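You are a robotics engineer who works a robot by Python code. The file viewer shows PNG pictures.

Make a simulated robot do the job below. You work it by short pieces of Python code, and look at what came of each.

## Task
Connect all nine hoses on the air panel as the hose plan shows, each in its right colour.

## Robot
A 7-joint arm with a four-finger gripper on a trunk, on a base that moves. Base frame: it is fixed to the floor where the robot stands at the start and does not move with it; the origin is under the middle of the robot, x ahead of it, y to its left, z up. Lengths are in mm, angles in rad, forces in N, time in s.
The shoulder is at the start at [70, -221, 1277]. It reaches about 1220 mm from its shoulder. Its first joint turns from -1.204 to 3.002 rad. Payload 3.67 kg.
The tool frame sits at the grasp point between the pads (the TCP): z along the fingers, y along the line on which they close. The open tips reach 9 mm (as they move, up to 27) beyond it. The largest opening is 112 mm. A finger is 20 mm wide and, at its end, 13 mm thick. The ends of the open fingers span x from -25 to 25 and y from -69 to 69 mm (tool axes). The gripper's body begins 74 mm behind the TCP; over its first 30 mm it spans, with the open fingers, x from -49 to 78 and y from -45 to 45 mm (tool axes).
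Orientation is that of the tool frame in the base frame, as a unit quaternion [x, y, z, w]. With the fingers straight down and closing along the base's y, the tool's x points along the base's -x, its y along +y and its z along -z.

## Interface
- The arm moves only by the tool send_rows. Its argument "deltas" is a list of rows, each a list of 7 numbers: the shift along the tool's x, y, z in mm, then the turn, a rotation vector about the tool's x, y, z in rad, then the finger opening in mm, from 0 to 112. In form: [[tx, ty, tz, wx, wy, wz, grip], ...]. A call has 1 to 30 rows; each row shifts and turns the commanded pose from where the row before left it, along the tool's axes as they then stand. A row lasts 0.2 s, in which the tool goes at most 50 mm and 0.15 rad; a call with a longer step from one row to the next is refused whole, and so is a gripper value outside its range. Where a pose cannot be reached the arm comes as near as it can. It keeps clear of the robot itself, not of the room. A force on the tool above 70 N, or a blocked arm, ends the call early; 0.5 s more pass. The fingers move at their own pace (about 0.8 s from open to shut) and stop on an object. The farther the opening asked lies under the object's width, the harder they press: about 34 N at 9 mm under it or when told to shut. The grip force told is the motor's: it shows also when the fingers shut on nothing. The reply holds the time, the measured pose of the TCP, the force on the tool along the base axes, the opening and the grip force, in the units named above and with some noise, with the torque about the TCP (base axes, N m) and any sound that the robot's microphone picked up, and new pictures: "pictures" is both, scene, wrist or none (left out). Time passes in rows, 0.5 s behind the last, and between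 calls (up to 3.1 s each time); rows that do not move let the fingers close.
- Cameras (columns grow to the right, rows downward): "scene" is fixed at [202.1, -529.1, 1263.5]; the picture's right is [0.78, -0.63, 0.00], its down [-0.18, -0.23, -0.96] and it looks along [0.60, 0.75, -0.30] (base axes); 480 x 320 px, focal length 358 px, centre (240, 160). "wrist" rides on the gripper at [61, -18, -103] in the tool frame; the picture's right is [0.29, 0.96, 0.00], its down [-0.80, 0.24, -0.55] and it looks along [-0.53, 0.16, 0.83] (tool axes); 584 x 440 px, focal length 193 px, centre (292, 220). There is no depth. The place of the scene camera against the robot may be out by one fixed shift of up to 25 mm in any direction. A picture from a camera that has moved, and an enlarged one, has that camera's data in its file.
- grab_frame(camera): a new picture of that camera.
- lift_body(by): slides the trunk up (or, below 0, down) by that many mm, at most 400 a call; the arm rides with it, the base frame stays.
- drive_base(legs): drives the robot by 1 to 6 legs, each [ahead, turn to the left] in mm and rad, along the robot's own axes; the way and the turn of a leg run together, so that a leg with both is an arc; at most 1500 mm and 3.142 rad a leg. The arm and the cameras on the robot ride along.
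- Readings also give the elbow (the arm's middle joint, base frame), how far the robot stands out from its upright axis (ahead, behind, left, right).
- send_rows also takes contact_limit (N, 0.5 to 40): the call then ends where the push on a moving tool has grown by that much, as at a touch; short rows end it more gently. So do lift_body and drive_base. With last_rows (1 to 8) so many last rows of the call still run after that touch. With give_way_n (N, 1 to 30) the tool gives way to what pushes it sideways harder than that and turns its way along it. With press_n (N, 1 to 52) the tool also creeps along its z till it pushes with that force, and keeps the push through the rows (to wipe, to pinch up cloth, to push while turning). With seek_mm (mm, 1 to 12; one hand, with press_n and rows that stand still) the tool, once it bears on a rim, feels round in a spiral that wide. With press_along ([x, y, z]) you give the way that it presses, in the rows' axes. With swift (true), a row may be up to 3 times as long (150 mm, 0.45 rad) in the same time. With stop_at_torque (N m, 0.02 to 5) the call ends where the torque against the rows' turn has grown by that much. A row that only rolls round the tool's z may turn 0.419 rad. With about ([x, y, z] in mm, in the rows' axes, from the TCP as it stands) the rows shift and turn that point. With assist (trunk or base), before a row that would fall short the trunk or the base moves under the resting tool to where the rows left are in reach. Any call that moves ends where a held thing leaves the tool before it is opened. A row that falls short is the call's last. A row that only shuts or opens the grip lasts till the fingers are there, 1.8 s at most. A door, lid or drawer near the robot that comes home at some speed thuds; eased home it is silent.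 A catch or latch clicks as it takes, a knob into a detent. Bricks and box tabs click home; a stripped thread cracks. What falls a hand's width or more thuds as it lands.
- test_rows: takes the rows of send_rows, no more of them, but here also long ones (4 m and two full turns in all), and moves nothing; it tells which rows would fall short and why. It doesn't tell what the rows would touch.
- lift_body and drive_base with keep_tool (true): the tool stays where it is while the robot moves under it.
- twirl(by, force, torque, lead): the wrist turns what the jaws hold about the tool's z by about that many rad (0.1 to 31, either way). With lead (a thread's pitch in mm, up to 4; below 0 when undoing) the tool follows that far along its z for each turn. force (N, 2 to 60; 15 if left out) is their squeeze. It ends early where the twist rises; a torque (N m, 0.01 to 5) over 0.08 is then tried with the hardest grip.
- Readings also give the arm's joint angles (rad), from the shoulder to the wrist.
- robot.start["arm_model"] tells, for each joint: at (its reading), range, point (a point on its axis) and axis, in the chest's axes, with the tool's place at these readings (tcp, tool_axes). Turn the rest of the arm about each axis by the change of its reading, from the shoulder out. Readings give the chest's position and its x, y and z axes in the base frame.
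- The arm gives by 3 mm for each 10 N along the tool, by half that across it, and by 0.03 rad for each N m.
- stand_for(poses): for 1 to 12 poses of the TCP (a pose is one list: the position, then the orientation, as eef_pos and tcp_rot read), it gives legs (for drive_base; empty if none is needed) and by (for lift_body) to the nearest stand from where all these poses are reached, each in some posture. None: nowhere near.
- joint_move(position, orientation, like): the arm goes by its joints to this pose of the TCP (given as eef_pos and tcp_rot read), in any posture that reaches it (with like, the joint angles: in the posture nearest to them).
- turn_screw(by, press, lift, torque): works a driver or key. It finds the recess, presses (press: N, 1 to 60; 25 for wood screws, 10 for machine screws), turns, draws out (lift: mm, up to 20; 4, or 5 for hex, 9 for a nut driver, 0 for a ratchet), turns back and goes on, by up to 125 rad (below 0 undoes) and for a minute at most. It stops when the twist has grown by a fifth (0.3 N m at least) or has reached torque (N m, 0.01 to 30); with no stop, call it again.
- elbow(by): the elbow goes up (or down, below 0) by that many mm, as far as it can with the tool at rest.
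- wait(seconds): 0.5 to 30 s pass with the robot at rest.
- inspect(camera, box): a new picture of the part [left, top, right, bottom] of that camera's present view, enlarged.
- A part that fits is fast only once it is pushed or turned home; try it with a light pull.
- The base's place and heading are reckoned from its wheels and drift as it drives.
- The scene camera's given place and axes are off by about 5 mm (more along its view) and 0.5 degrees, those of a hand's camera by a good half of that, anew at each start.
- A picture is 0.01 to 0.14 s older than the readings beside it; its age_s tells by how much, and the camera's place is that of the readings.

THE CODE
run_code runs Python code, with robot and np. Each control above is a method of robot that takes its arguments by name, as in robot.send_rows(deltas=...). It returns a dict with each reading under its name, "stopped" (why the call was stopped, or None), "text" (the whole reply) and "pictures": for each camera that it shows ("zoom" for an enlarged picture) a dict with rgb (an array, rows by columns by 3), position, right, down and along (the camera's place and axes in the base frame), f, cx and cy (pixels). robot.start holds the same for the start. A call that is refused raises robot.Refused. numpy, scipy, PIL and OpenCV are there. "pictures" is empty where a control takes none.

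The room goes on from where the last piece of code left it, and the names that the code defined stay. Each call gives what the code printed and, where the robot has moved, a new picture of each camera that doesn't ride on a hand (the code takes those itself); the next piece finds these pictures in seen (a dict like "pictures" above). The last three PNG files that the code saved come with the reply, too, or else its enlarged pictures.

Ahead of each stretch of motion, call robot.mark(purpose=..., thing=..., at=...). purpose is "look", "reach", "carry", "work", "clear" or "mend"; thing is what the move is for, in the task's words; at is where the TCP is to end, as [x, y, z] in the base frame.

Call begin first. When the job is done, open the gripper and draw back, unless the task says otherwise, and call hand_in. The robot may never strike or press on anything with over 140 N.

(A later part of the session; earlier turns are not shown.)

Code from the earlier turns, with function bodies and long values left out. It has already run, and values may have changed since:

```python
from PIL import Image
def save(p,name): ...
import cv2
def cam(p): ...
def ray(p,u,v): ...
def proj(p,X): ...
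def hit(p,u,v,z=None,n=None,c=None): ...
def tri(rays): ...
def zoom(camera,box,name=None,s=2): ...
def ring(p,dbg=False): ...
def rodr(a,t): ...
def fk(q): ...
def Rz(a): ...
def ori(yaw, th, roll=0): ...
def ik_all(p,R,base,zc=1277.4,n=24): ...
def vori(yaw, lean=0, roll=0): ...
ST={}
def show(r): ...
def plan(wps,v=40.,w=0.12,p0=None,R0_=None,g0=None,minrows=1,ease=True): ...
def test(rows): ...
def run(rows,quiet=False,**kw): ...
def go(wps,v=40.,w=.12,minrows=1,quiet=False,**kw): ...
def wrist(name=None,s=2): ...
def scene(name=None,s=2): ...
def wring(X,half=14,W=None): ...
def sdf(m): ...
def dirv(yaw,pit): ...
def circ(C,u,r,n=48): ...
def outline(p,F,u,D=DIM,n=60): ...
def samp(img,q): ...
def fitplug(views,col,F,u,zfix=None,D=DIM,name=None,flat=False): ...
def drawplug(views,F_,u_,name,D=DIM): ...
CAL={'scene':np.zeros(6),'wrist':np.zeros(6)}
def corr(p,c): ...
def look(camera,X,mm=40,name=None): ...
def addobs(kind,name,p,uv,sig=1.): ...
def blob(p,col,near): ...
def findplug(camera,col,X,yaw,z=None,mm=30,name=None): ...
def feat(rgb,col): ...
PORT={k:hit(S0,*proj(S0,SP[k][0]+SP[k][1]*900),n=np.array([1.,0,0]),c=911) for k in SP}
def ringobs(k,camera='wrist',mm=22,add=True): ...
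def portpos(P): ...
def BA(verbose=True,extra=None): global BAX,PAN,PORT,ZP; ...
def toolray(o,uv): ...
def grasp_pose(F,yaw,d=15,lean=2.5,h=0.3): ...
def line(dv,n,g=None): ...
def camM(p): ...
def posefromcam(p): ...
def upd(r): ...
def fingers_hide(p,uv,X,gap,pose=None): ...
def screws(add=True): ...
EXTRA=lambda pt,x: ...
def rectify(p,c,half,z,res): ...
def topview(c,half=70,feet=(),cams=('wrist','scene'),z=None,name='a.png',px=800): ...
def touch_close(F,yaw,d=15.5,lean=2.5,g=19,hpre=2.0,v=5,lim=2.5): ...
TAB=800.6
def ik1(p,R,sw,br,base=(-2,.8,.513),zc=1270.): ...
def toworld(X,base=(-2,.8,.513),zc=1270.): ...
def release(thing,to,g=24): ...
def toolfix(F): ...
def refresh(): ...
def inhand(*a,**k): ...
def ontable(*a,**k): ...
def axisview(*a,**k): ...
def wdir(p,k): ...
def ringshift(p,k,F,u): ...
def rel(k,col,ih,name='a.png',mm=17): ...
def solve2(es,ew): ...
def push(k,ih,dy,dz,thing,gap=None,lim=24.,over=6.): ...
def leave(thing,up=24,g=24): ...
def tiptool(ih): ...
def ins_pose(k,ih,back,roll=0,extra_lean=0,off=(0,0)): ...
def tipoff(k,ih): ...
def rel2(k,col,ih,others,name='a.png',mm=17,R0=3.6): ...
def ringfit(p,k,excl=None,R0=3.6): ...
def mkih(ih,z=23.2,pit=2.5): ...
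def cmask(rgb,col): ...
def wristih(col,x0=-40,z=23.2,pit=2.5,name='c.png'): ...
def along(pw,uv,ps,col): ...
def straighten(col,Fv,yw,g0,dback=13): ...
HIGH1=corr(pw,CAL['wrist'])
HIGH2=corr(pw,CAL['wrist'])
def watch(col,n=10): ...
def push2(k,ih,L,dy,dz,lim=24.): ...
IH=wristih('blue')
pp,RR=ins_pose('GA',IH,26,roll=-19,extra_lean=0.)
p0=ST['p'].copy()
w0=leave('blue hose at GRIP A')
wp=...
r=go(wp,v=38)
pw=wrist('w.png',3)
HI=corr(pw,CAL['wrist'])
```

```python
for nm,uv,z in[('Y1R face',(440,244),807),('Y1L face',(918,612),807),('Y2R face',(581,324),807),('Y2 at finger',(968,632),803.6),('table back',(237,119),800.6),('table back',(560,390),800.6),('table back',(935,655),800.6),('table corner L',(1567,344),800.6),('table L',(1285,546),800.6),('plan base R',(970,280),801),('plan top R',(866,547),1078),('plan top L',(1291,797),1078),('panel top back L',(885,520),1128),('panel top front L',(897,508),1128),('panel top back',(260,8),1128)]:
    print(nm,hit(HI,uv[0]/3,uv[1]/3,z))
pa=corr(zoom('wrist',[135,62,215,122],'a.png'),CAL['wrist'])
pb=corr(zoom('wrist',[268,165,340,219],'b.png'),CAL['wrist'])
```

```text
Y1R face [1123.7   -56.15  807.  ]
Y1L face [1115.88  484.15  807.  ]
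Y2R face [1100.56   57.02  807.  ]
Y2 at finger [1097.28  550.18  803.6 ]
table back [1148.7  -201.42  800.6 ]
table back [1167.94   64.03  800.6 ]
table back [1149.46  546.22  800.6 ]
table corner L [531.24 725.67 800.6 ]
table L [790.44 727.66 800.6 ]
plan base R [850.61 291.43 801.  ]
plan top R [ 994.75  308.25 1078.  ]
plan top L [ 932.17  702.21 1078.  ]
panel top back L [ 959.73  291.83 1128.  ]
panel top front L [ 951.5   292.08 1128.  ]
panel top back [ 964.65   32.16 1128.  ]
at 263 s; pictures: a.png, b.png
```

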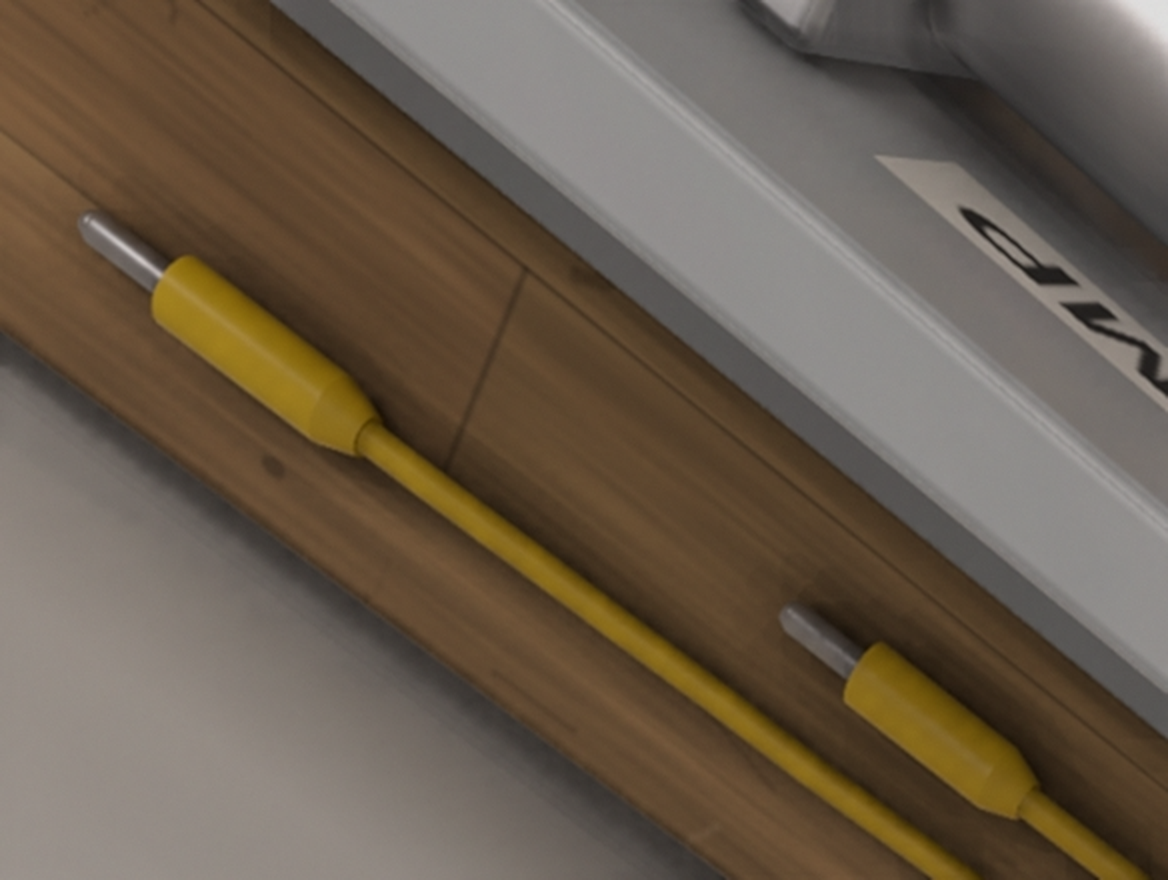

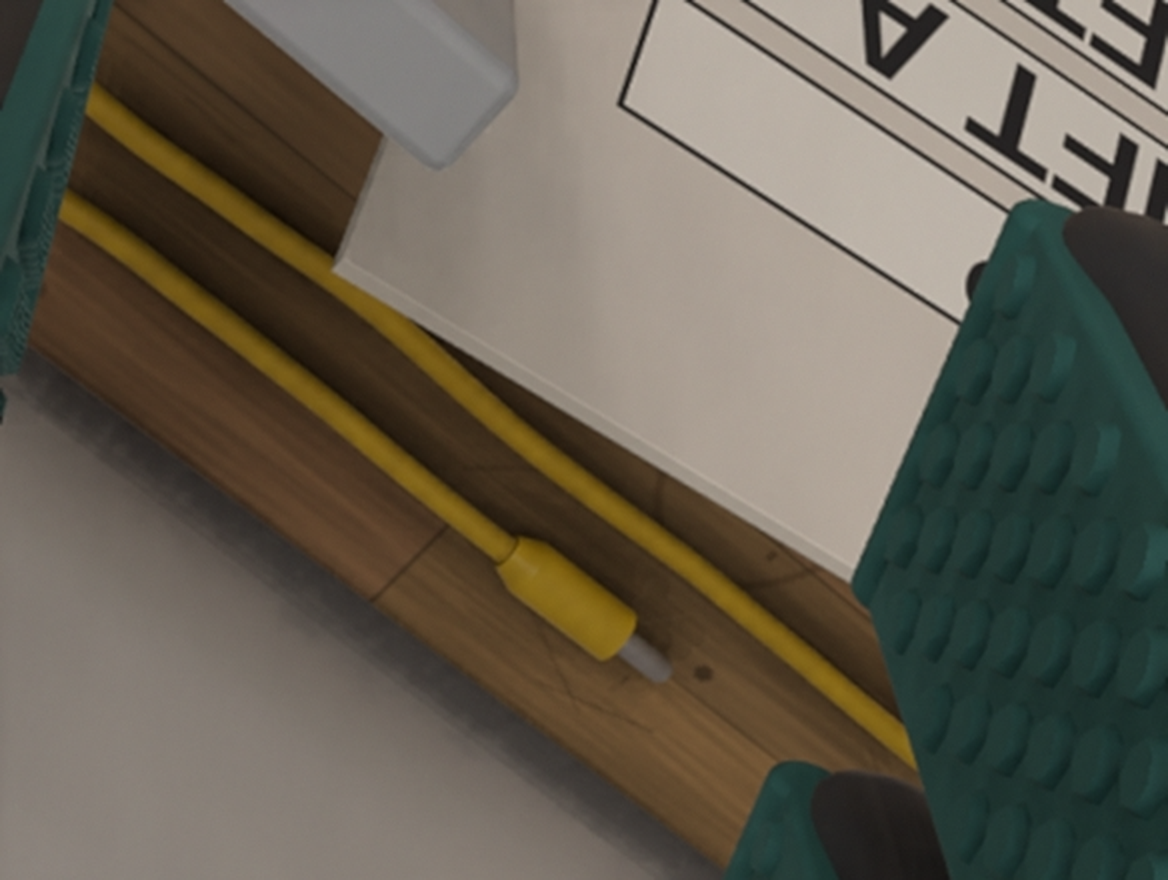

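```python
ps=corr(robot.grab_frame(camera='scene')['pictures']['scene'],CAL['scene'])
z1=corr(zoom('scene',[165,85,285,165],'a.png'),CAL['scene'])
Image.fromarray(HIGH2['rgb'][200:440,380:584]).resize((816,960),Image.LANCZOS).save('b.png')
Image.fromarray(HIGH1['rgb'][100:280,90:270]).resize((900,900),Image.LANCZOS).save('c.png')
print(z1['rgb'].shape)
```

```text
(320, 480, 3)
at 263 s; pictures: a.png, b.png, c.png
```

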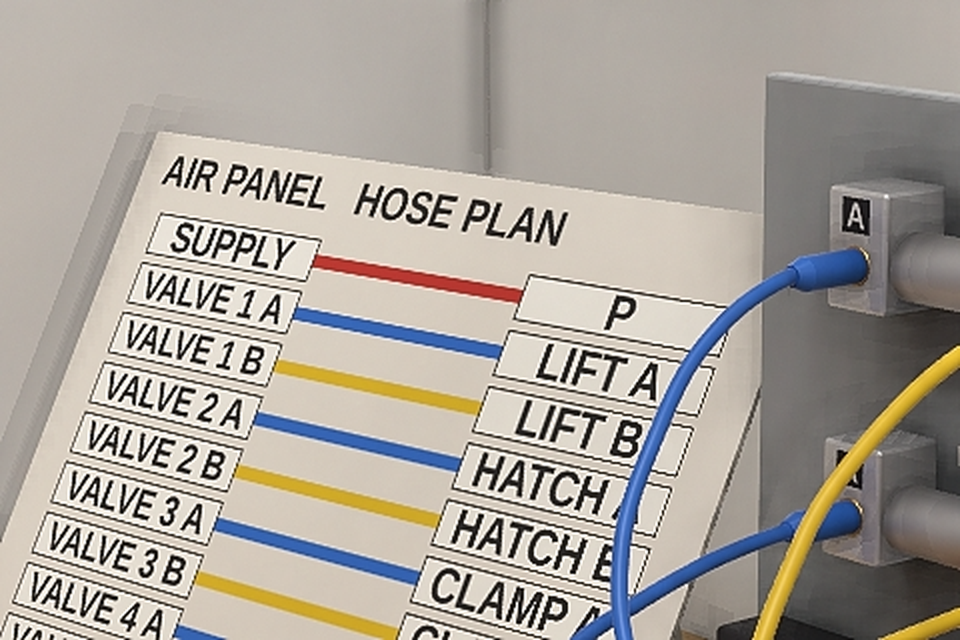

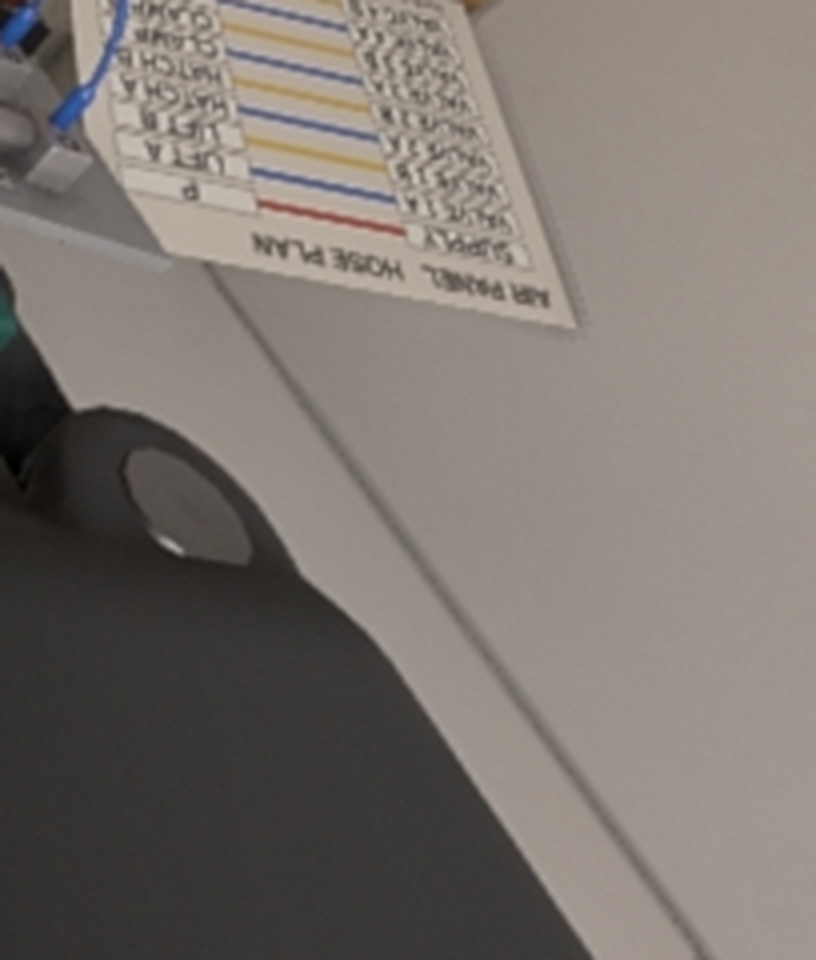

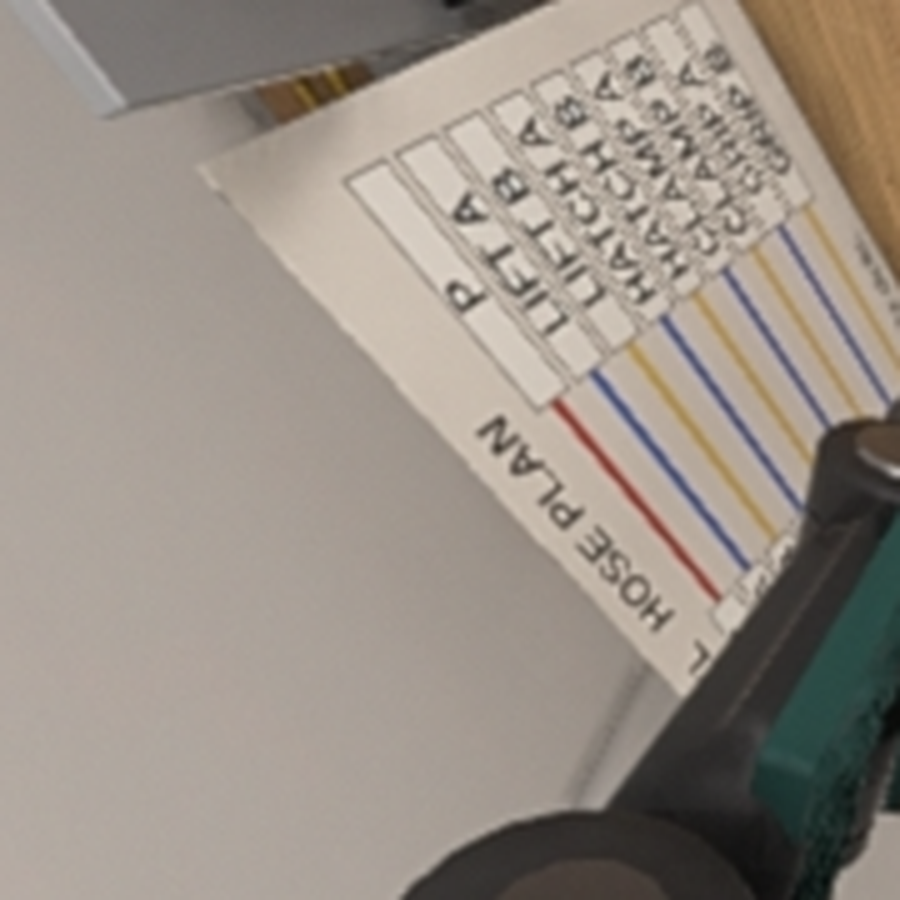

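```python
H2=lambda x,y:ray(HIGH2,380+x/4,200+y/4);H1=lambda x,y:ray(HIGH1,90+x/5,100+y/5);Z1=lambda x,y:ray(z1,x/2,y/2);H3=lambda x,y:ray(HI,x/3,y/3)
print('plan TL',tri([Z1(160,131),H2(578,328),H3(1291,797)]))
print('plan TR',tri([H1(196,167),ray(pb,333/2,268/2)]))
print('panel TL front',tri([Z1(766,77),H1(128,107),ray(pb,516/2,85/2)]))
print('panel TL back',tri([H1(103,117),ray(pb,440/2,168/2)]))
def flat(r): o,d=r;d=np.array([d[0],d[1],0]);return np.array([o[0],o[1],0]),d/np.linalg.norm(d)
for a,b,c in[(Z1(488,20),H2(215,272),H1(640,668)),(Z1(490,160),H2(700,950),H1(578,800))]:
    print('corner',tri([flat(a),flat(b),flat(c)]),tri([flat(b),flat(c)])[0])
for uv in[(0,335),(380,612),(720,875)]: print('edge',hit(pa,uv[0]/2,uv[1]/2,800.6))
for uv in[(30,345),(375,600),(725,865)]: print('edge',hit(pb,uv[0]/2,uv[1]/2,800.6))
for uv in[(272,3),(700,365),(1165,735)]: print('foot',hit(pa,uv[0]/2,uv[1]/2,806))
print(robot.start['arm_model'])
```

```text
plan TL (array([ 932.6 ,  722.17, 1066.13]), [0.16811887879501405, 1.971666915910026, 1.958388814278861])
plan TR (array([ 999.6 ,  311.46, 1061.16]), [0.12065235212889917, 0.12065235212900649])
panel TL front (array([ 951.09,  293.94, 1128.46]), [0.611216158759418, 0.9384773210798119, 0.5056342366297354])
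panel TL back (array([ 962.17,  294.17, 1126.14]), [0.2687212076605802, 0.2687212076606568])
corner (array([1146.89,  736.99,    0.  ]), [3.0108895022170827, 1.6155566824151606, 1.4624621516646812]) [1145.42  737.66    0.  ]
corner (array([1160.04,  752.92,    0.  ]), [2.322591326285533, 1.246418655675427, 1.125360322218853]) [1158.9   753.43    0.  ]
edge [1153.54  -79.18  800.6 ]
edge [1151.49  -14.39  800.6 ]
edge [1152.    50.2  800.6]
edge [1149.04  348.14  800.6 ]
edge [1147.24  441.69  800.6 ]
edge [1146.47  548.63  800.6 ]
foot [1074.32  -56.35  806.  ]
foot [1075.02   16.16  806.  ]
foot [1072.47  103.76  806.  ]
{'at': [1.95913, -0.1014, 1.6647, 1.78268, 1.95931, 1.53903, -1.24529], 'range': [[-1.15192, 2.96706], [-0.40143, 2.56563], [-2.56563, 2.56563], [0.03491, 2.51327], [-2.86234, 2.86234], [-2.00713, 2.00713], [-3.00197, 3.00197]], 'point': [[69.8, -136.1, 0.1], [69.8, -221.4, 0.1], [213.4, -205.6, 58.9], [543.8, -132.6, 197.9], [526.7, 24.1, 206.8], [422.3, 333.2, 196.5], [422.4, 333.2, 141.5]], 'axis': [[0.0, -1.0, 0.0], [0.3789, 0.0, -0.9254], [0.9207, 0.1012, 0.3769], [-0.3684, -0.0933, 0.925], [-0.3196, 0.947, -0.0318], [-0.9475, -0.3198, -0.0001], [0.0001, 0.0, -1.0]], 'slides': [False, False, False, False, False, False, False], 'tcp': [422.4, 333.2, -25.0], 'tool_axes': [[-1.0, 0.0001, -0.0001], [0.0001, 1.0, 0.0], [0.0001, 0.0, -1.0]]}
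at 263 s; pictures: none, as the robot has not moved
```

```python
import time;t=time.time();print(ik1(np.array([800,0,1000.]),vori(0,2.5),0,-1),time.time()-t)
zz=look('scene',ST['p']+[0,0,10],120,'a.png')
print(ST['r'].keys())
```

```text
[ 2.41  0.18 -0.2   1.89 -0.02 -0.46  0.27] 0.033681392669677734
dict_keys(['stopped', 'text', 'clock', 'eef_pos', 'tcp_rot', 'force', 'ft_torque', 'finger_gap', 'grasp_force', 'joint angles', 'elbow', "joints allow a turn about the tool's z of", 'trunk travel left (down, up)', 'robot x, y, heading', 'stands out', 'chest position', 'chest axes', 'pictures'])
at 263 s; pictures: a.png
```

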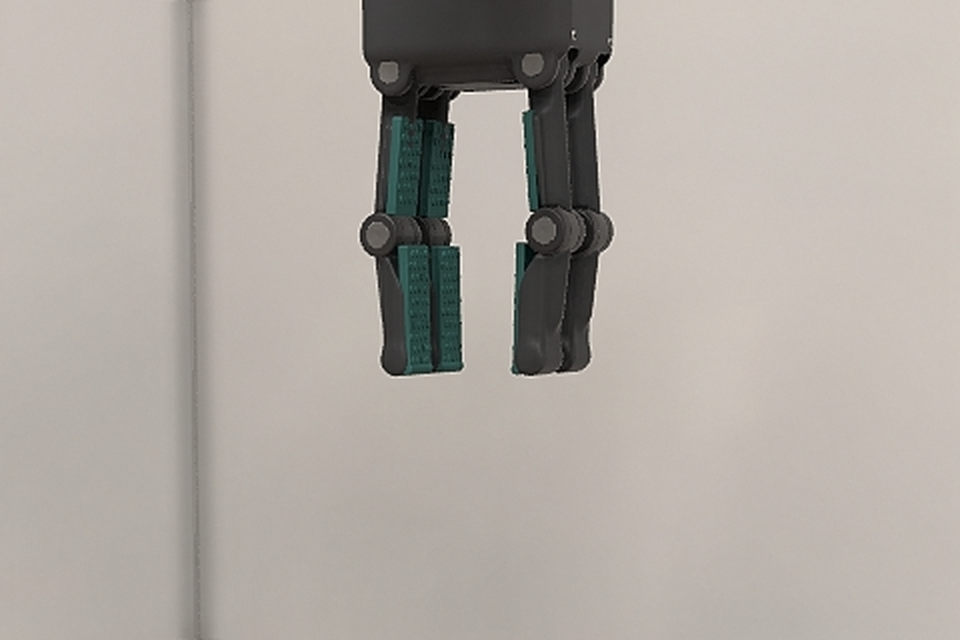

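```python
RNG=np.array(robot.start['arm_model']['range'])
PLT=(np.array([1000,311,1062.]),np.array([933,722,1066.]));PNT=(np.array([967,-186,1128.]),np.array([962,294,1128.]))
def segd(a,b,c,d):
    s=np.linspace(0,1,40)[:,None];A=a+(b-a)*s;v=d-c;t=np.clip((A-c)@v/(v@v),0,1);return np.linalg.norm(A-c-t[:,None]*v,axis=1).min()
def armpts(q,base,zc):
    P,Rr,ps,_=fk(q);Rb=Rz(base[2]);return ps@Rb.T+np.array([base[0],base[1],zc])
def scan(p,R,base,zc,sws=(-20,0,20,40,60,80)):
    out=[]
    for sw in sws:
        q=ik1(np.array(p,float),R,sw,-1,base,zc)
        if q is None: return 'far'
        P,Rr,_,_=fk(q);Pw=Rz(base[2])@P+np.array([base[0],base[1],zc])
        m=np.minimum(q-RNG[:,0],RNG[:,1]-q);ps=armpts(q,base,zc)
        cl=min(segd(ps[4],ps[5],*PLT),segd(ps[4],ps[5],*PNT))
        out.append('%3d:%s j%d %.2f c%3d'%(sw,'ok ' if m.min()>.05 and np.linalg.norm(Pw-p)<8 else 'BAD',m.argmin()+1,m.min(),cl))
    return ' | '.join(out)
KEY={'Y1':((1111,444,830),vori(90,0,-11)),'Y2':((1095,557,830),vori(90,0,-6)),'hi':((1060,400,1630),vori(70,2.5)),'hi2':((720,60,1630),vori(0,2.5)),'td':((705,60,1320),vori(0,2.5)),'mid':((700,-100,1100),vori(0,2.5)),'4B':((880,-165,897),vori(0,2.5,5)),'GB':((880,-140,997),vori(0,2.5,19)),'2B':((880,10,897),vori(0,2.5,-15)),'HB':((880,-128,1093),vori(0,2.5,-10)),'pick':((620,80,830),vori(100,2.5)),'H1R':((580,-60,830),vori(-90,2.5))}
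for base,zc in[((150,230,.75),1385.),((130,190,.95),1385.)]:
    print(base,zc,'shoulder',armpts(np.zeros(7),base,zc)[1].round())
    for k,(p,R) in KEY.items(): print('%5s'%k,scan(p,R,base,zc))
```

```text
(150, 230, 0.75) 1385.0 shoulder [ 352.  116. 1385.]
   Y1 -20:ok  j2 0.53 c 65 |   0:ok  j2 0.72 c 70 |  20:ok  j2 0.91 c 71 |  40:ok  j2 1.09 c 69 |  60:ok  j6 1.14 c 53 |  80:ok  j6 0.93 c 22
   Y2 -20:ok  j2 0.44 c 75 |   0:ok  j2 0.60 c 81 |  20:ok  j2 0.76 c 84 |  40:ok  j2 0.91 c 82 |  60:ok  j4 0.99 c 74 |  80:ok  j6 0.89 c 44
   hi -20:ok  j1 0.37 c727 |   0:ok  j1 0.28 c728 |  20:ok  j1 0.25 c723 |  40:ok  j1 0.27 c708 |  60:ok  j6 0.27 c665 |  80:ok  j6 0.11 c610
  hi2 -20:BAD j1 -0.11 c766 |   0:BAD j1 -0.36 c766 |  20:BAD j1 -0.56 c766 |  40:BAD j1 -0.71 c766 |  60:BAD j1 -0.83 c766 |  80:BAD j1 -0.90 c759
   td -20:BAD j4 0.00 c493 |   0:BAD j1 -0.18 c493 |  20:BAD j1 -0.42 c493 |  40:BAD j1 -0.65 c493 |  60:BAD j1 -0.90 c493 |  80:BAD j4 0.00 c493
  mid -20:ok  j4 0.06 c336 |   0:BAD j1 -0.01 c336 |  20:BAD j1 -0.38 c336 |  40:ok  j4 0.06 c336 |  60:ok  j4 0.06 c336 |  80:ok  j4 0.06 c336
   4B -20:ok  j4 0.65 c 96 |   0:ok  j1 0.36 c 97 |  20:BAD j1 -0.17 c 97 |  40:BAD j1 -0.87 c 97 |  60:ok  j2 0.55 c 97 |  80:ok  j2 0.40 c 97
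   GB -20:ok  j1 0.54 c126 |   0:ok  j1 0.17 c127 |  20:BAD j1 -0.28 c127 |  40:BAD j1 -0.80 c127 |  60:ok  j2 0.45 c127 |  80:ok  j2 0.37 c127
   2B -20:ok  j4 0.48 c 94 |   0:ok  j4 0.48 c 94 |  20:ok  j4 0.48 c 94 |  40:ok  j1 0.28 c 95 |  60:BAD j1 -0.78 c 95 |  80:ok  j4 0.48 c 95
   HB -20:ok  j4 0.41 c206 |   0:ok  j1 0.18 c206 |  20:BAD j1 -0.14 c206 |  40:BAD j1 -0.54 c206 |  60:BAD j1 -1.03 c206 |  80:ok  j4 0.41 c206
 pick -20:ok  j4 0.11 c232 |   0:BAD j5 -0.21 c241 |  20:BAD j5 0.04 c258 |  40:ok  j4 0.11 c288 |  60:ok  j4 0.11 c334 |  80:ok  j4 0.11 c350
  H1R -20:BAD j5 0.02 c262 |   0:BAD j5 -0.22 c305 |  20:ok  j5 0.12 c353 |  40:BAD j7 -0.06 c390 |  60:ok  j4 0.12 c392 |  80:BAD j2 0.03 c393
(130, 190, 0.95) 1385.0 shoulder [ 351.  118. 1385.]
   Y1 -20:ok  j2 0.73 c 65 |   0:ok  j2 0.92 c 70 |  20:ok  j2 1.11 c 71 |  40:ok  j4 1.20 c 69 |  60:ok  j6 1.14 c 52 |  80:ok  j3 0.90 c 22
   Y2 -20:ok  j2 0.64 c 75 |   0:ok  j2 0.80 c 81 |  20:ok  j2 0.96 c 84 |  40:ok  j4 0.99 c 82 |  60:ok  j4 0.99 c 74 |  80:ok  j6 0.89 c 44
   hi -20:ok  j1 0.35 c727 |   0:ok  j1 0.24 c728 |  20:ok  j1 0.17 c723 |  40:ok  j1 0.15 c708 |  60:ok  j1 0.20 c665 |  80:ok  j6 0.11 c610
  hi2 -20:BAD j1 -0.03 c766 |   0:BAD j1 -0.31 c766 |  20:BAD j1 -0.55 c766 |  40:BAD j1 -0.74 c766 |  60:BAD j1 -0.89 c766 |  80:BAD j1 -1.02 c759
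   td -20:BAD j4 0.01 c493 |   0:BAD j1 -0.18 c493 |  20:BAD j1 -0.45 c493 |  40:BAD j1 -0.72 c493 |  60:BAD j4 -1.55 c493 |  80:BAD j1 -1.32 c493
  mid -20:BAD j4 -1.61 c336 |   0:BAD j4 -1.61 c336 |  20:BAD j3 -2.14 c336 |  40:BAD j3 -2.06 c336 |  60:BAD j3 -2.00 c336 |  80:BAD j1 -4.81 c336
   4B -20:ok  j1 0.53 c 96 |   0:BAD j1 0.01 c 97 |  20:BAD j1 -0.60 c 97 |  40:BAD j1 -1.15 c 97 |  60:BAD j1 -1.59 c 97 |  80:ok  j2 0.21 c 97
   GB -20:ok  j1 0.35 c126 |   0:ok  j2 0.38 c127 |  20:ok  j2 0.38 c127 |  40:ok  j2 0.34 c127 |  60:ok  j2 0.26 c127 |  80:ok  j2 0.17 c127
   2B -20:ok  j4 0.48 c 94 |   0:ok  j4 0.48 c 94 |  20:ok  j1 0.26 c 94 |  40:BAD j1 -0.36 c 95 |  60:ok  j4 0.48 c 95 |  80:ok  j4 0.48 c 95
   HB -20:ok  j1 0.38 c206 |   0:BAD j1 0.03 c206 |  20:BAD j1 -0.35 c206 |  40:BAD j1 -0.76 c206 |  60:BAD j1 -1.20 c206 |  80:ok  j2 0.27 c206
 pick -20:ok  j4 0.11 c233 |   0:BAD j5 -0.21 c242 |  20:BAD j5 0.04 c260 |  40:ok  j4 0.11 c290 |  60:ok  j4 0.11 c336 |  80:ok  j4 0.11 c350
  H1R -20:BAD j5 0.03 c264 |   0:BAD j5 -0.22 c307 |  20:ok  j5 0.13 c355 |  40:BAD j1 -4.71 c391 |  60:BAD j1 -4.95 c392 |  80:BAD j2 -0.17 c393
at 263 s; pictures: none, as the robot has not moved
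```

```python
def arc(b,L,a):
    c=L*(np.sinc(a/2/np.pi));return (b[0]+c*np.cos(b[2]+a/2),b[1]+c*np.sin(b[2]+a/2),b[2]+a)
B0=(-2,.7,.513);BR=arc(B0,285,.45);zc=1276.
print(BR,'shoulder',armpts(np.zeros(7),BR,zc)[1].round())
KEY={'now':(ST['p'],ST['R']),'k2':((985,330,1215),vori(45,2.5)),'above':((1060,540,1150),vori(85,0,-6)),'Y1':((1107,444,830),vori(90,0,-7)),'Y2':((1095,557,830),vori(90,0,-6)),'up':((1065,500,1350),vori(70,10,-6)),'hi':((1060,480,1660),vori(40,35)),'hi2':((960,480,1680),vori(35,35))}
for k,(p,R) in KEY.items(): print('%5s'%k,scan(p,R,BR,zc))
def ride(p,b0,b1): 
    v=Rz(b1[2]-b0[2])@(np.array(p,float)-[b0[0],b0[1],0]);return v+[b1[0],b1[1],0]
for p in[(1060,480,1670),(960,480,1680),(900,560,1680)]: print(p,[ride(p,BR,arc(BR,-285*s,-.45*s)).round().tolist() for s in(.33,.66,1)])
```

```text
(np.float64(207.07293443648257), np.float64(190.83693714114366), 0.9630000000000001) shoulder [ 429.  122. 1276.]
  now -20:ok  j1 0.15 c386 |   0:BAD j1 -0.05 c386 |  20:BAD j1 -0.22 c386 |  40:BAD j1 -0.36 c386 |  60:BAD j1 -0.49 c386 |  80:BAD j3 -0.38 c384
   k2 -20:ok  j1 0.30 c310 |   0:ok  j1 0.13 c310 |  20:BAD j1 -0.01 c310 |  40:BAD j1 -0.13 c310 |  60:BAD j1 -0.22 c310 |  80:BAD j1 -3.39 c308
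above -20:ok  j2 0.40 c314 |   0:ok  j1 0.47 c314 |  20:ok  j1 0.43 c314 |  40:ok  j1 0.45 c314 |  60:ok  j1 0.59 c306 |  80:ok  j6 0.49 c256
   Y1 -20:ok  j2 0.63 c 80 |   0:ok  j2 0.85 c 85 |  20:ok  j1 0.87 c 87 |  40:ok  j1 0.92 c 86 |  60:ok  j4 0.95 c 79 |  80:ok  j6 0.79 c 49
   Y2 -20:ok  j2 0.53 c 81 |   0:ok  j2 0.74 c 89 |  20:ok  j2 0.96 c 93 |  40:ok  j1 1.06 c 94 |  60:ok  j6 1.01 c 88 |  80:ok  j6 0.78 c 54
   up -20:ok  j1 0.33 c478 |   0:ok  j1 0.21 c478 |  20:ok  j1 0.14 c478 |  40:ok  j1 0.13 c473 |  60:ok  j1 0.21 c452 |  80:ok  j1 0.45 c392
   hi -20:ok  j1 0.10 c716 |   0:BAD j1 -0.02 c716 |  20:BAD j1 -0.10 c710 |  40:BAD j1 -0.11 c690 |  60:BAD j1 -0.06 c636 |  80:BAD j1 -3.04 c577
  hi2 -20:BAD j1 -0.06 c749 |   0:BAD j1 -0.17 c749 |  20:BAD j1 -0.23 c745 |  40:BAD j1 -0.23 c726 |  60:BAD j1 -0.15 c666 |  80:BAD j1 0.05 c602
(1060, 480, 1670) [[1034.0, 278.0, 1670.0], [979.0, 81.0, 1670.0], [892.0, -110.0, 1670.0]]
(960, 480, 1680) [[935.0, 292.0, 1680.0], [883.0, 111.0, 1680.0], [802.0, -66.0, 1680.0]]
(900, 560, 1680) [[888.0, 380.0, 1680.0], [849.0, 205.0, 1680.0], [783.0, 32.0, 1680.0]]
at 263 s; pictures: none, as the robot has not moved
```

```python
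robot.mark(purpose='reach',thing='yellow hose behind the hose plan, for 4B - GRIP B',at=[1095,557,830])
r=upd(robot.lift_body(by=100,keep_tool=True));show(r)
if not r['stopped']:
    r=upd(robot.drive_base(legs=[[285,0.45]],keep_tool=True));print(r['text'])
pw=wrist('w.png',2);HI2=corr(pw,CAL['wrist']);scene('s.png')
```

```text
{'stopped': None, 'clock': 264.8, 'eef_pos': [934.5, 267.7, 1292.2], 'force': [-0.2, 0.7, 0.5], 'ft_torque': [0.01, 0.0, 0.0], 'finger_gap': 39.3, 'grasp_force': 0.0, 'joint angles': [2.196, 0.307, 0.543, 1.159, -0.667, -1.199, 0.44], 'elbow': [608.9, -77.4, 1644.0]}
clock: 269.3
eef_pos: [927.6, 257.0, 1292.4]
tcp_rot: [-0.212, 0.977, 0.006, 0.019]
force: [-0.5, 0.4, -0.3]
ft_torque: [-0.01, 0.04, 0.03]
finger_gap: 39.3
grasp_force: 0.1
joint angles: [2.829, 0.737, 0.054, 1.925, -0.885, -1.016, 0.709]
elbow: [712.2, -120.1, 1733.3]
trunk travel left (down, up): [-824.0, 16.0]
robot x, y, heading: [143.2, 112.8, 0.805]
stands out: [701.0, 280.0, 300.0, 663.0]
chest position: [145.4, 111.9, 1376.1]
chest axes: [[0.6926, 0.7214, -0.0002], [-0.7214, 0.6926, 0.0007], [0.0007, -0.0004, 1.0]]
cut short: leg 1
at 269 s; pictures: scene, w.png, s.png
```

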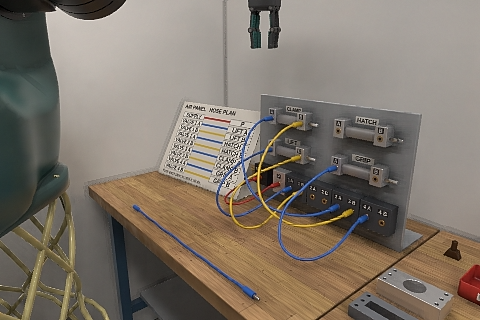

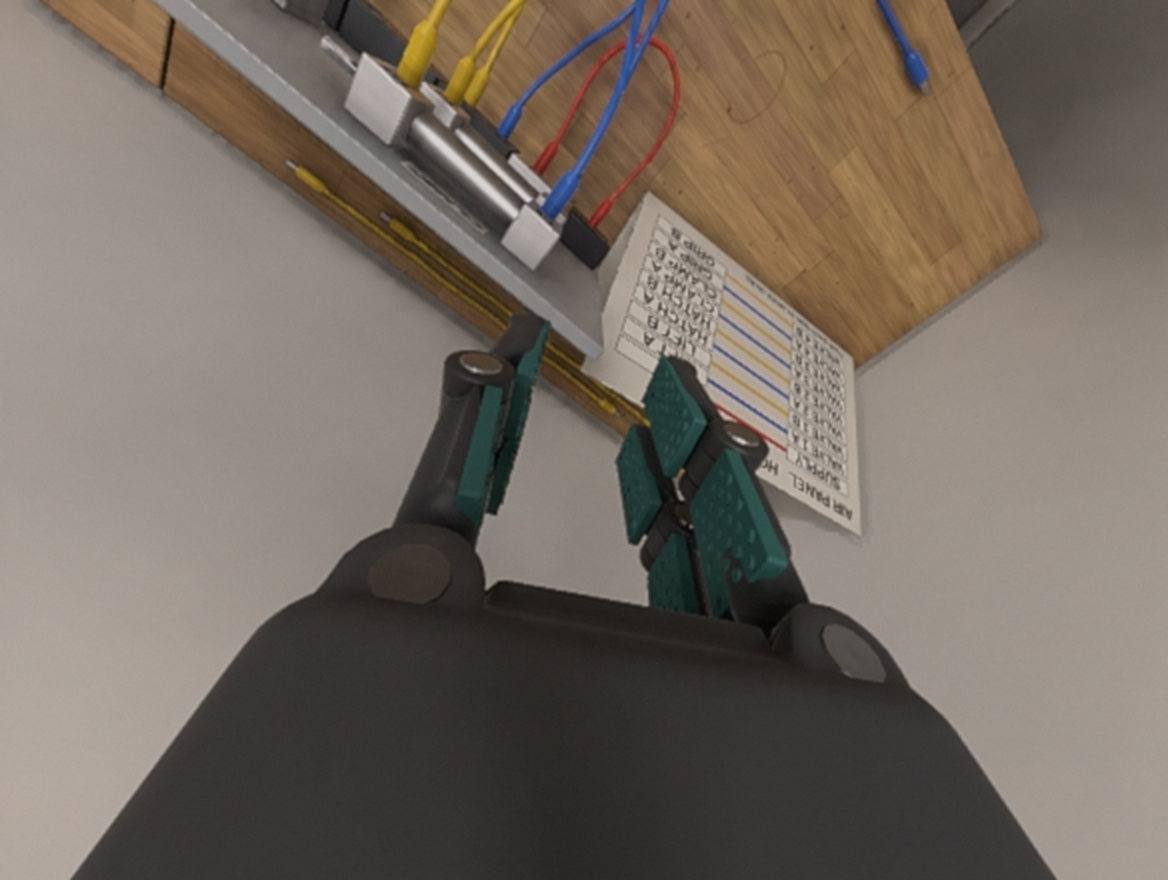

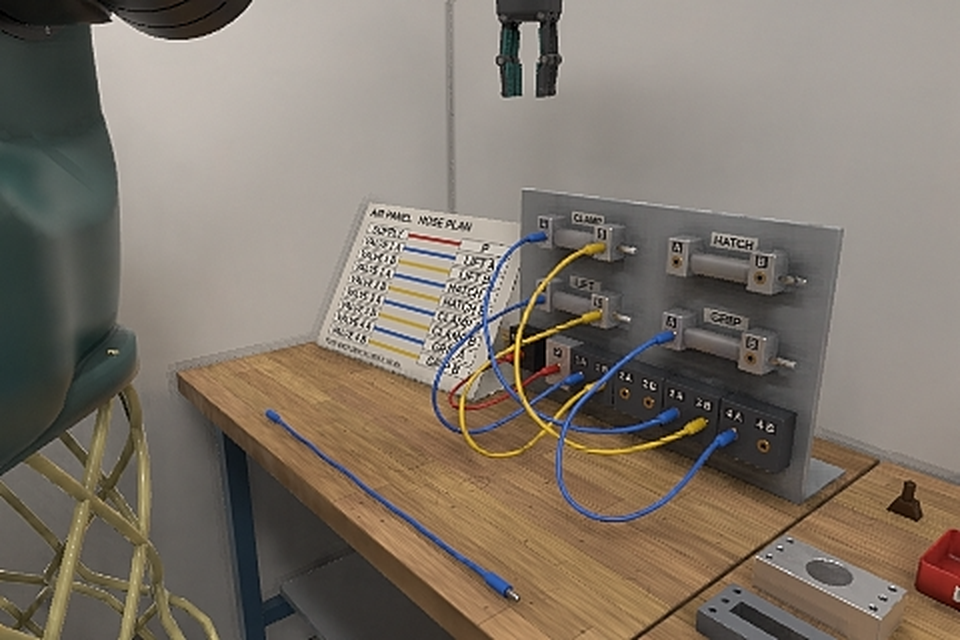

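```python
def odo(pn,refs,c=(760,400),half=300,res=1.5):
    sift=cv2.SIFT_create(contrastThreshold=.008);A=[];B=[]
    def feat(p):
        im=cv2.cvtColor(rectify(p,c,half,TAB,res),cv2.COLOR_RGB2GRAY);k,d=sift.detectAndCompute(cv2.createCLAHE(3,(6,6)).apply(im),None)
        return np.array([[c[0]+half-q.pt[1]/res,c[1]+half-q.pt[0]/res] for q in k]),d
    a,da=feat(pn)
    for p in refs:
        b,db=feat(p)
        for m,n in cv2.BFMatcher().knnMatch(da,db,k=2):
            if m.distance<.8*n.distance and np.linalg.norm(a[m.queryIdx]-b[m.trainIdx])<60: A.append(a[m.queryIdx]);B.append(b[m.trainIdx])
    A=np.array(A);B=np.array(B);M,inl=cv2.estimateAffinePartial2D(A-c,B-c,ransacReprojThreshold=2.5)
    print('true-reported at',c,M[:,2].round(1),'turn deg',np.degrees(np.arctan2(M[1,0],M[0,0])).round(2),'scale',np.hypot(*M[:,0]).round(4),int(inl.sum()),len(A));return M
M=odo(HI2,[HI])
print(hit(HI2,1044/2,229/2,800.6),hit(HI,1567/3,344/3,800.6))
```

```text
true-reported at (760, 400) [ 0.5 -0.1] turn deg -0.07 scale 1.0 649 966
[527.09 719.15 800.6 ] [531.24 725.67 800.6 ]
at 269 s; pictures: none, as the robot has not moved
```

```python
def basepose(): return tuple(ST['r']['robot x, y, heading'])
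b=basepose();b1=arc(b,105,.16);print(b1)
tgt=np.array([1062,520,1190.]);pre=ride(tgt,b1,b);print(pre)
wp=[((990,285,1250),vori(48,2,-2),34),(pre,vori(88-np.degrees(.16),0,-6),28)]
test(plan(wp,v=38))
r=go(wp,v=38,quiet=True)
if not r['stopped']:
    r=upd(robot.drive_base(legs=[[105,0.16]]));print(r['text'])
pw=wrist('w.png',3);HI3=corr(pw,CAL['wrist']);scene('s.png')
```

```text
(np.float64(209.62449192575434), np.float64(193.97442290298693), 0.9650000000000001)
[1036.63  298.86 1190.  ]
every row is in reach
clock: 274.4
eef_pos: [1060.6, 510.5, 1191.1]
tcp_rot: [-0.691, 0.721, -0.039, 0.034]
force: [-0.6, -0.4, 0.3]
ft_torque: [0.04, 0.0, -0.02]
finger_gap: 28.2
grasp_force: 0.1
joint angles: [2.468, 0.813, 0.267, 1.682, -1.096, -1.016, -0.197]
elbow: [880.9, 120.1, 1639.2]
trunk travel left (down, up): [-824.0, 16.0]
robot x, y, heading: [210.0, 189.4, 0.959]
stands out: [800.0, 280.0, 300.0, 687.0]
chest position: [211.0, 190.6, 1376.8]
chest axes: [[0.5729, 0.8196, 0.0008], [-0.8196, 0.5729, 0.0009], [0.0003, -0.0012, 1.0]]
at 274 s; pictures: scene, w.png, s.png
```

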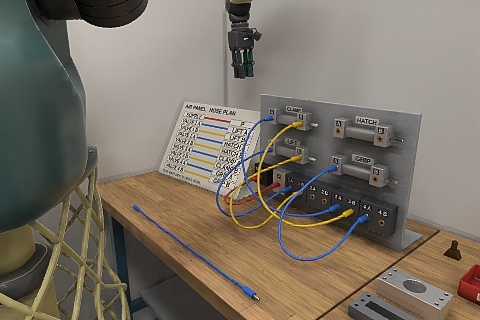

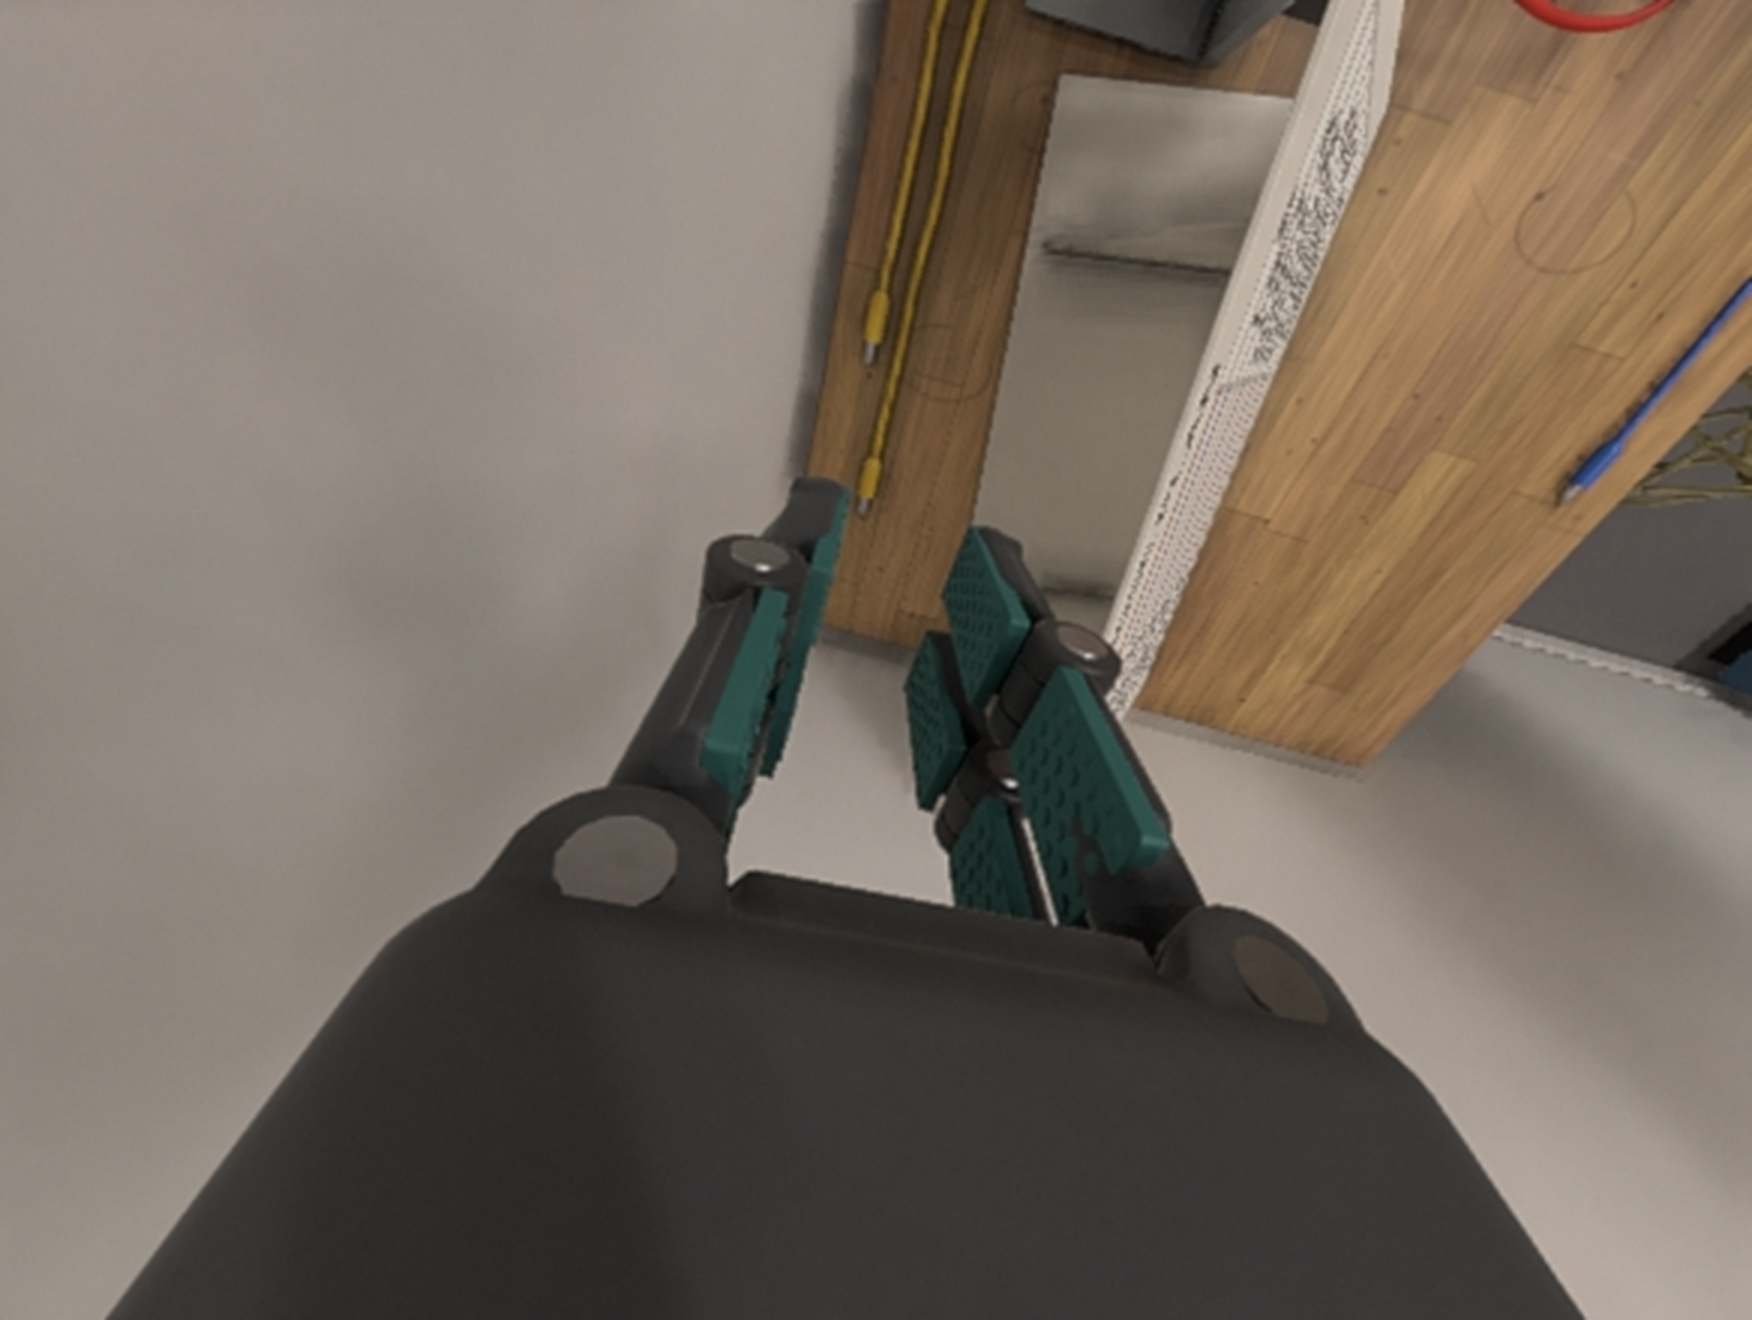

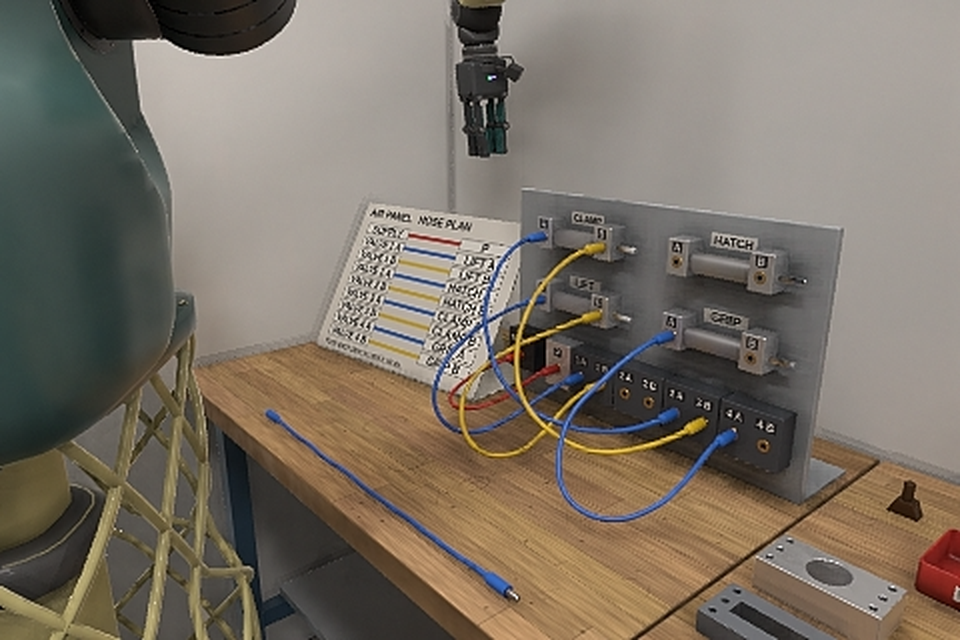

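```python
for nm,uv,z in[('edge',(888,5),800.6),('edge',(845,262),800.6),('edge',(812,455),800.6),('foot',(1060,75),805),('foot',(978,520),805),('rib',(1045,247),805),('corner L',(1366,766),800.6),('plan top',(1330,0),1062),('plan top',(1190,400),1064),('plan top',(1108,640),1065)]:
    print(nm,hit(HI3,uv[0]/3,uv[1]/3,z))
FY2,yY2=ontable('yellow',hit(HI3,868/3,494/3,807),89,name='a.png');
FY1,yY1=ontable('yellow',hit(HI3,873/3,338/3,807),91,name='b.png')
M=odo(HI3,[HI,HI2],c=(700,500),half=230)
zz=look('scene',ST['p']+[-15,0,110],130,'c.png');print(zz['f']/((ST['p']-zz['position'])@zz['along'])*2,'px/mm')
```

```text
edge [1147.46  312.14  800.6 ]
edge [1144.74  441.67  800.6 ]
edge [1142.45  579.08  800.6 ]
foot [1037.37  318.89  805.  ]
foot [992.12 591.95 805.  ]
rib [1012.62  400.12  805.  ]
corner L [527.87 726.69 800.6 ]
plan top [ 990.3  356.4 1062. ]
plan top [ 975.42  453.92 1064.  ]
plan top [ 959.39  550.84 1065.  ]
plug [1090.32  597.62  807.  ] yaw 90.9 pitch 0.0 q 1.0 [113] tool [-87.1   14.33 384.36]
plug [1113.23  484.43  807.  ] yaw 91.0 pitch 0.0 q 0.96 [113] tool [ 24.99 -13.28 387.51]
true-reported at (700, 500) [ 2.1 -1.1] turn deg 0.02 scale 0.9989 542 688
2.3717687067591045 px/mm
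at 274 s; pictures: a.png, b.png, c.png
```

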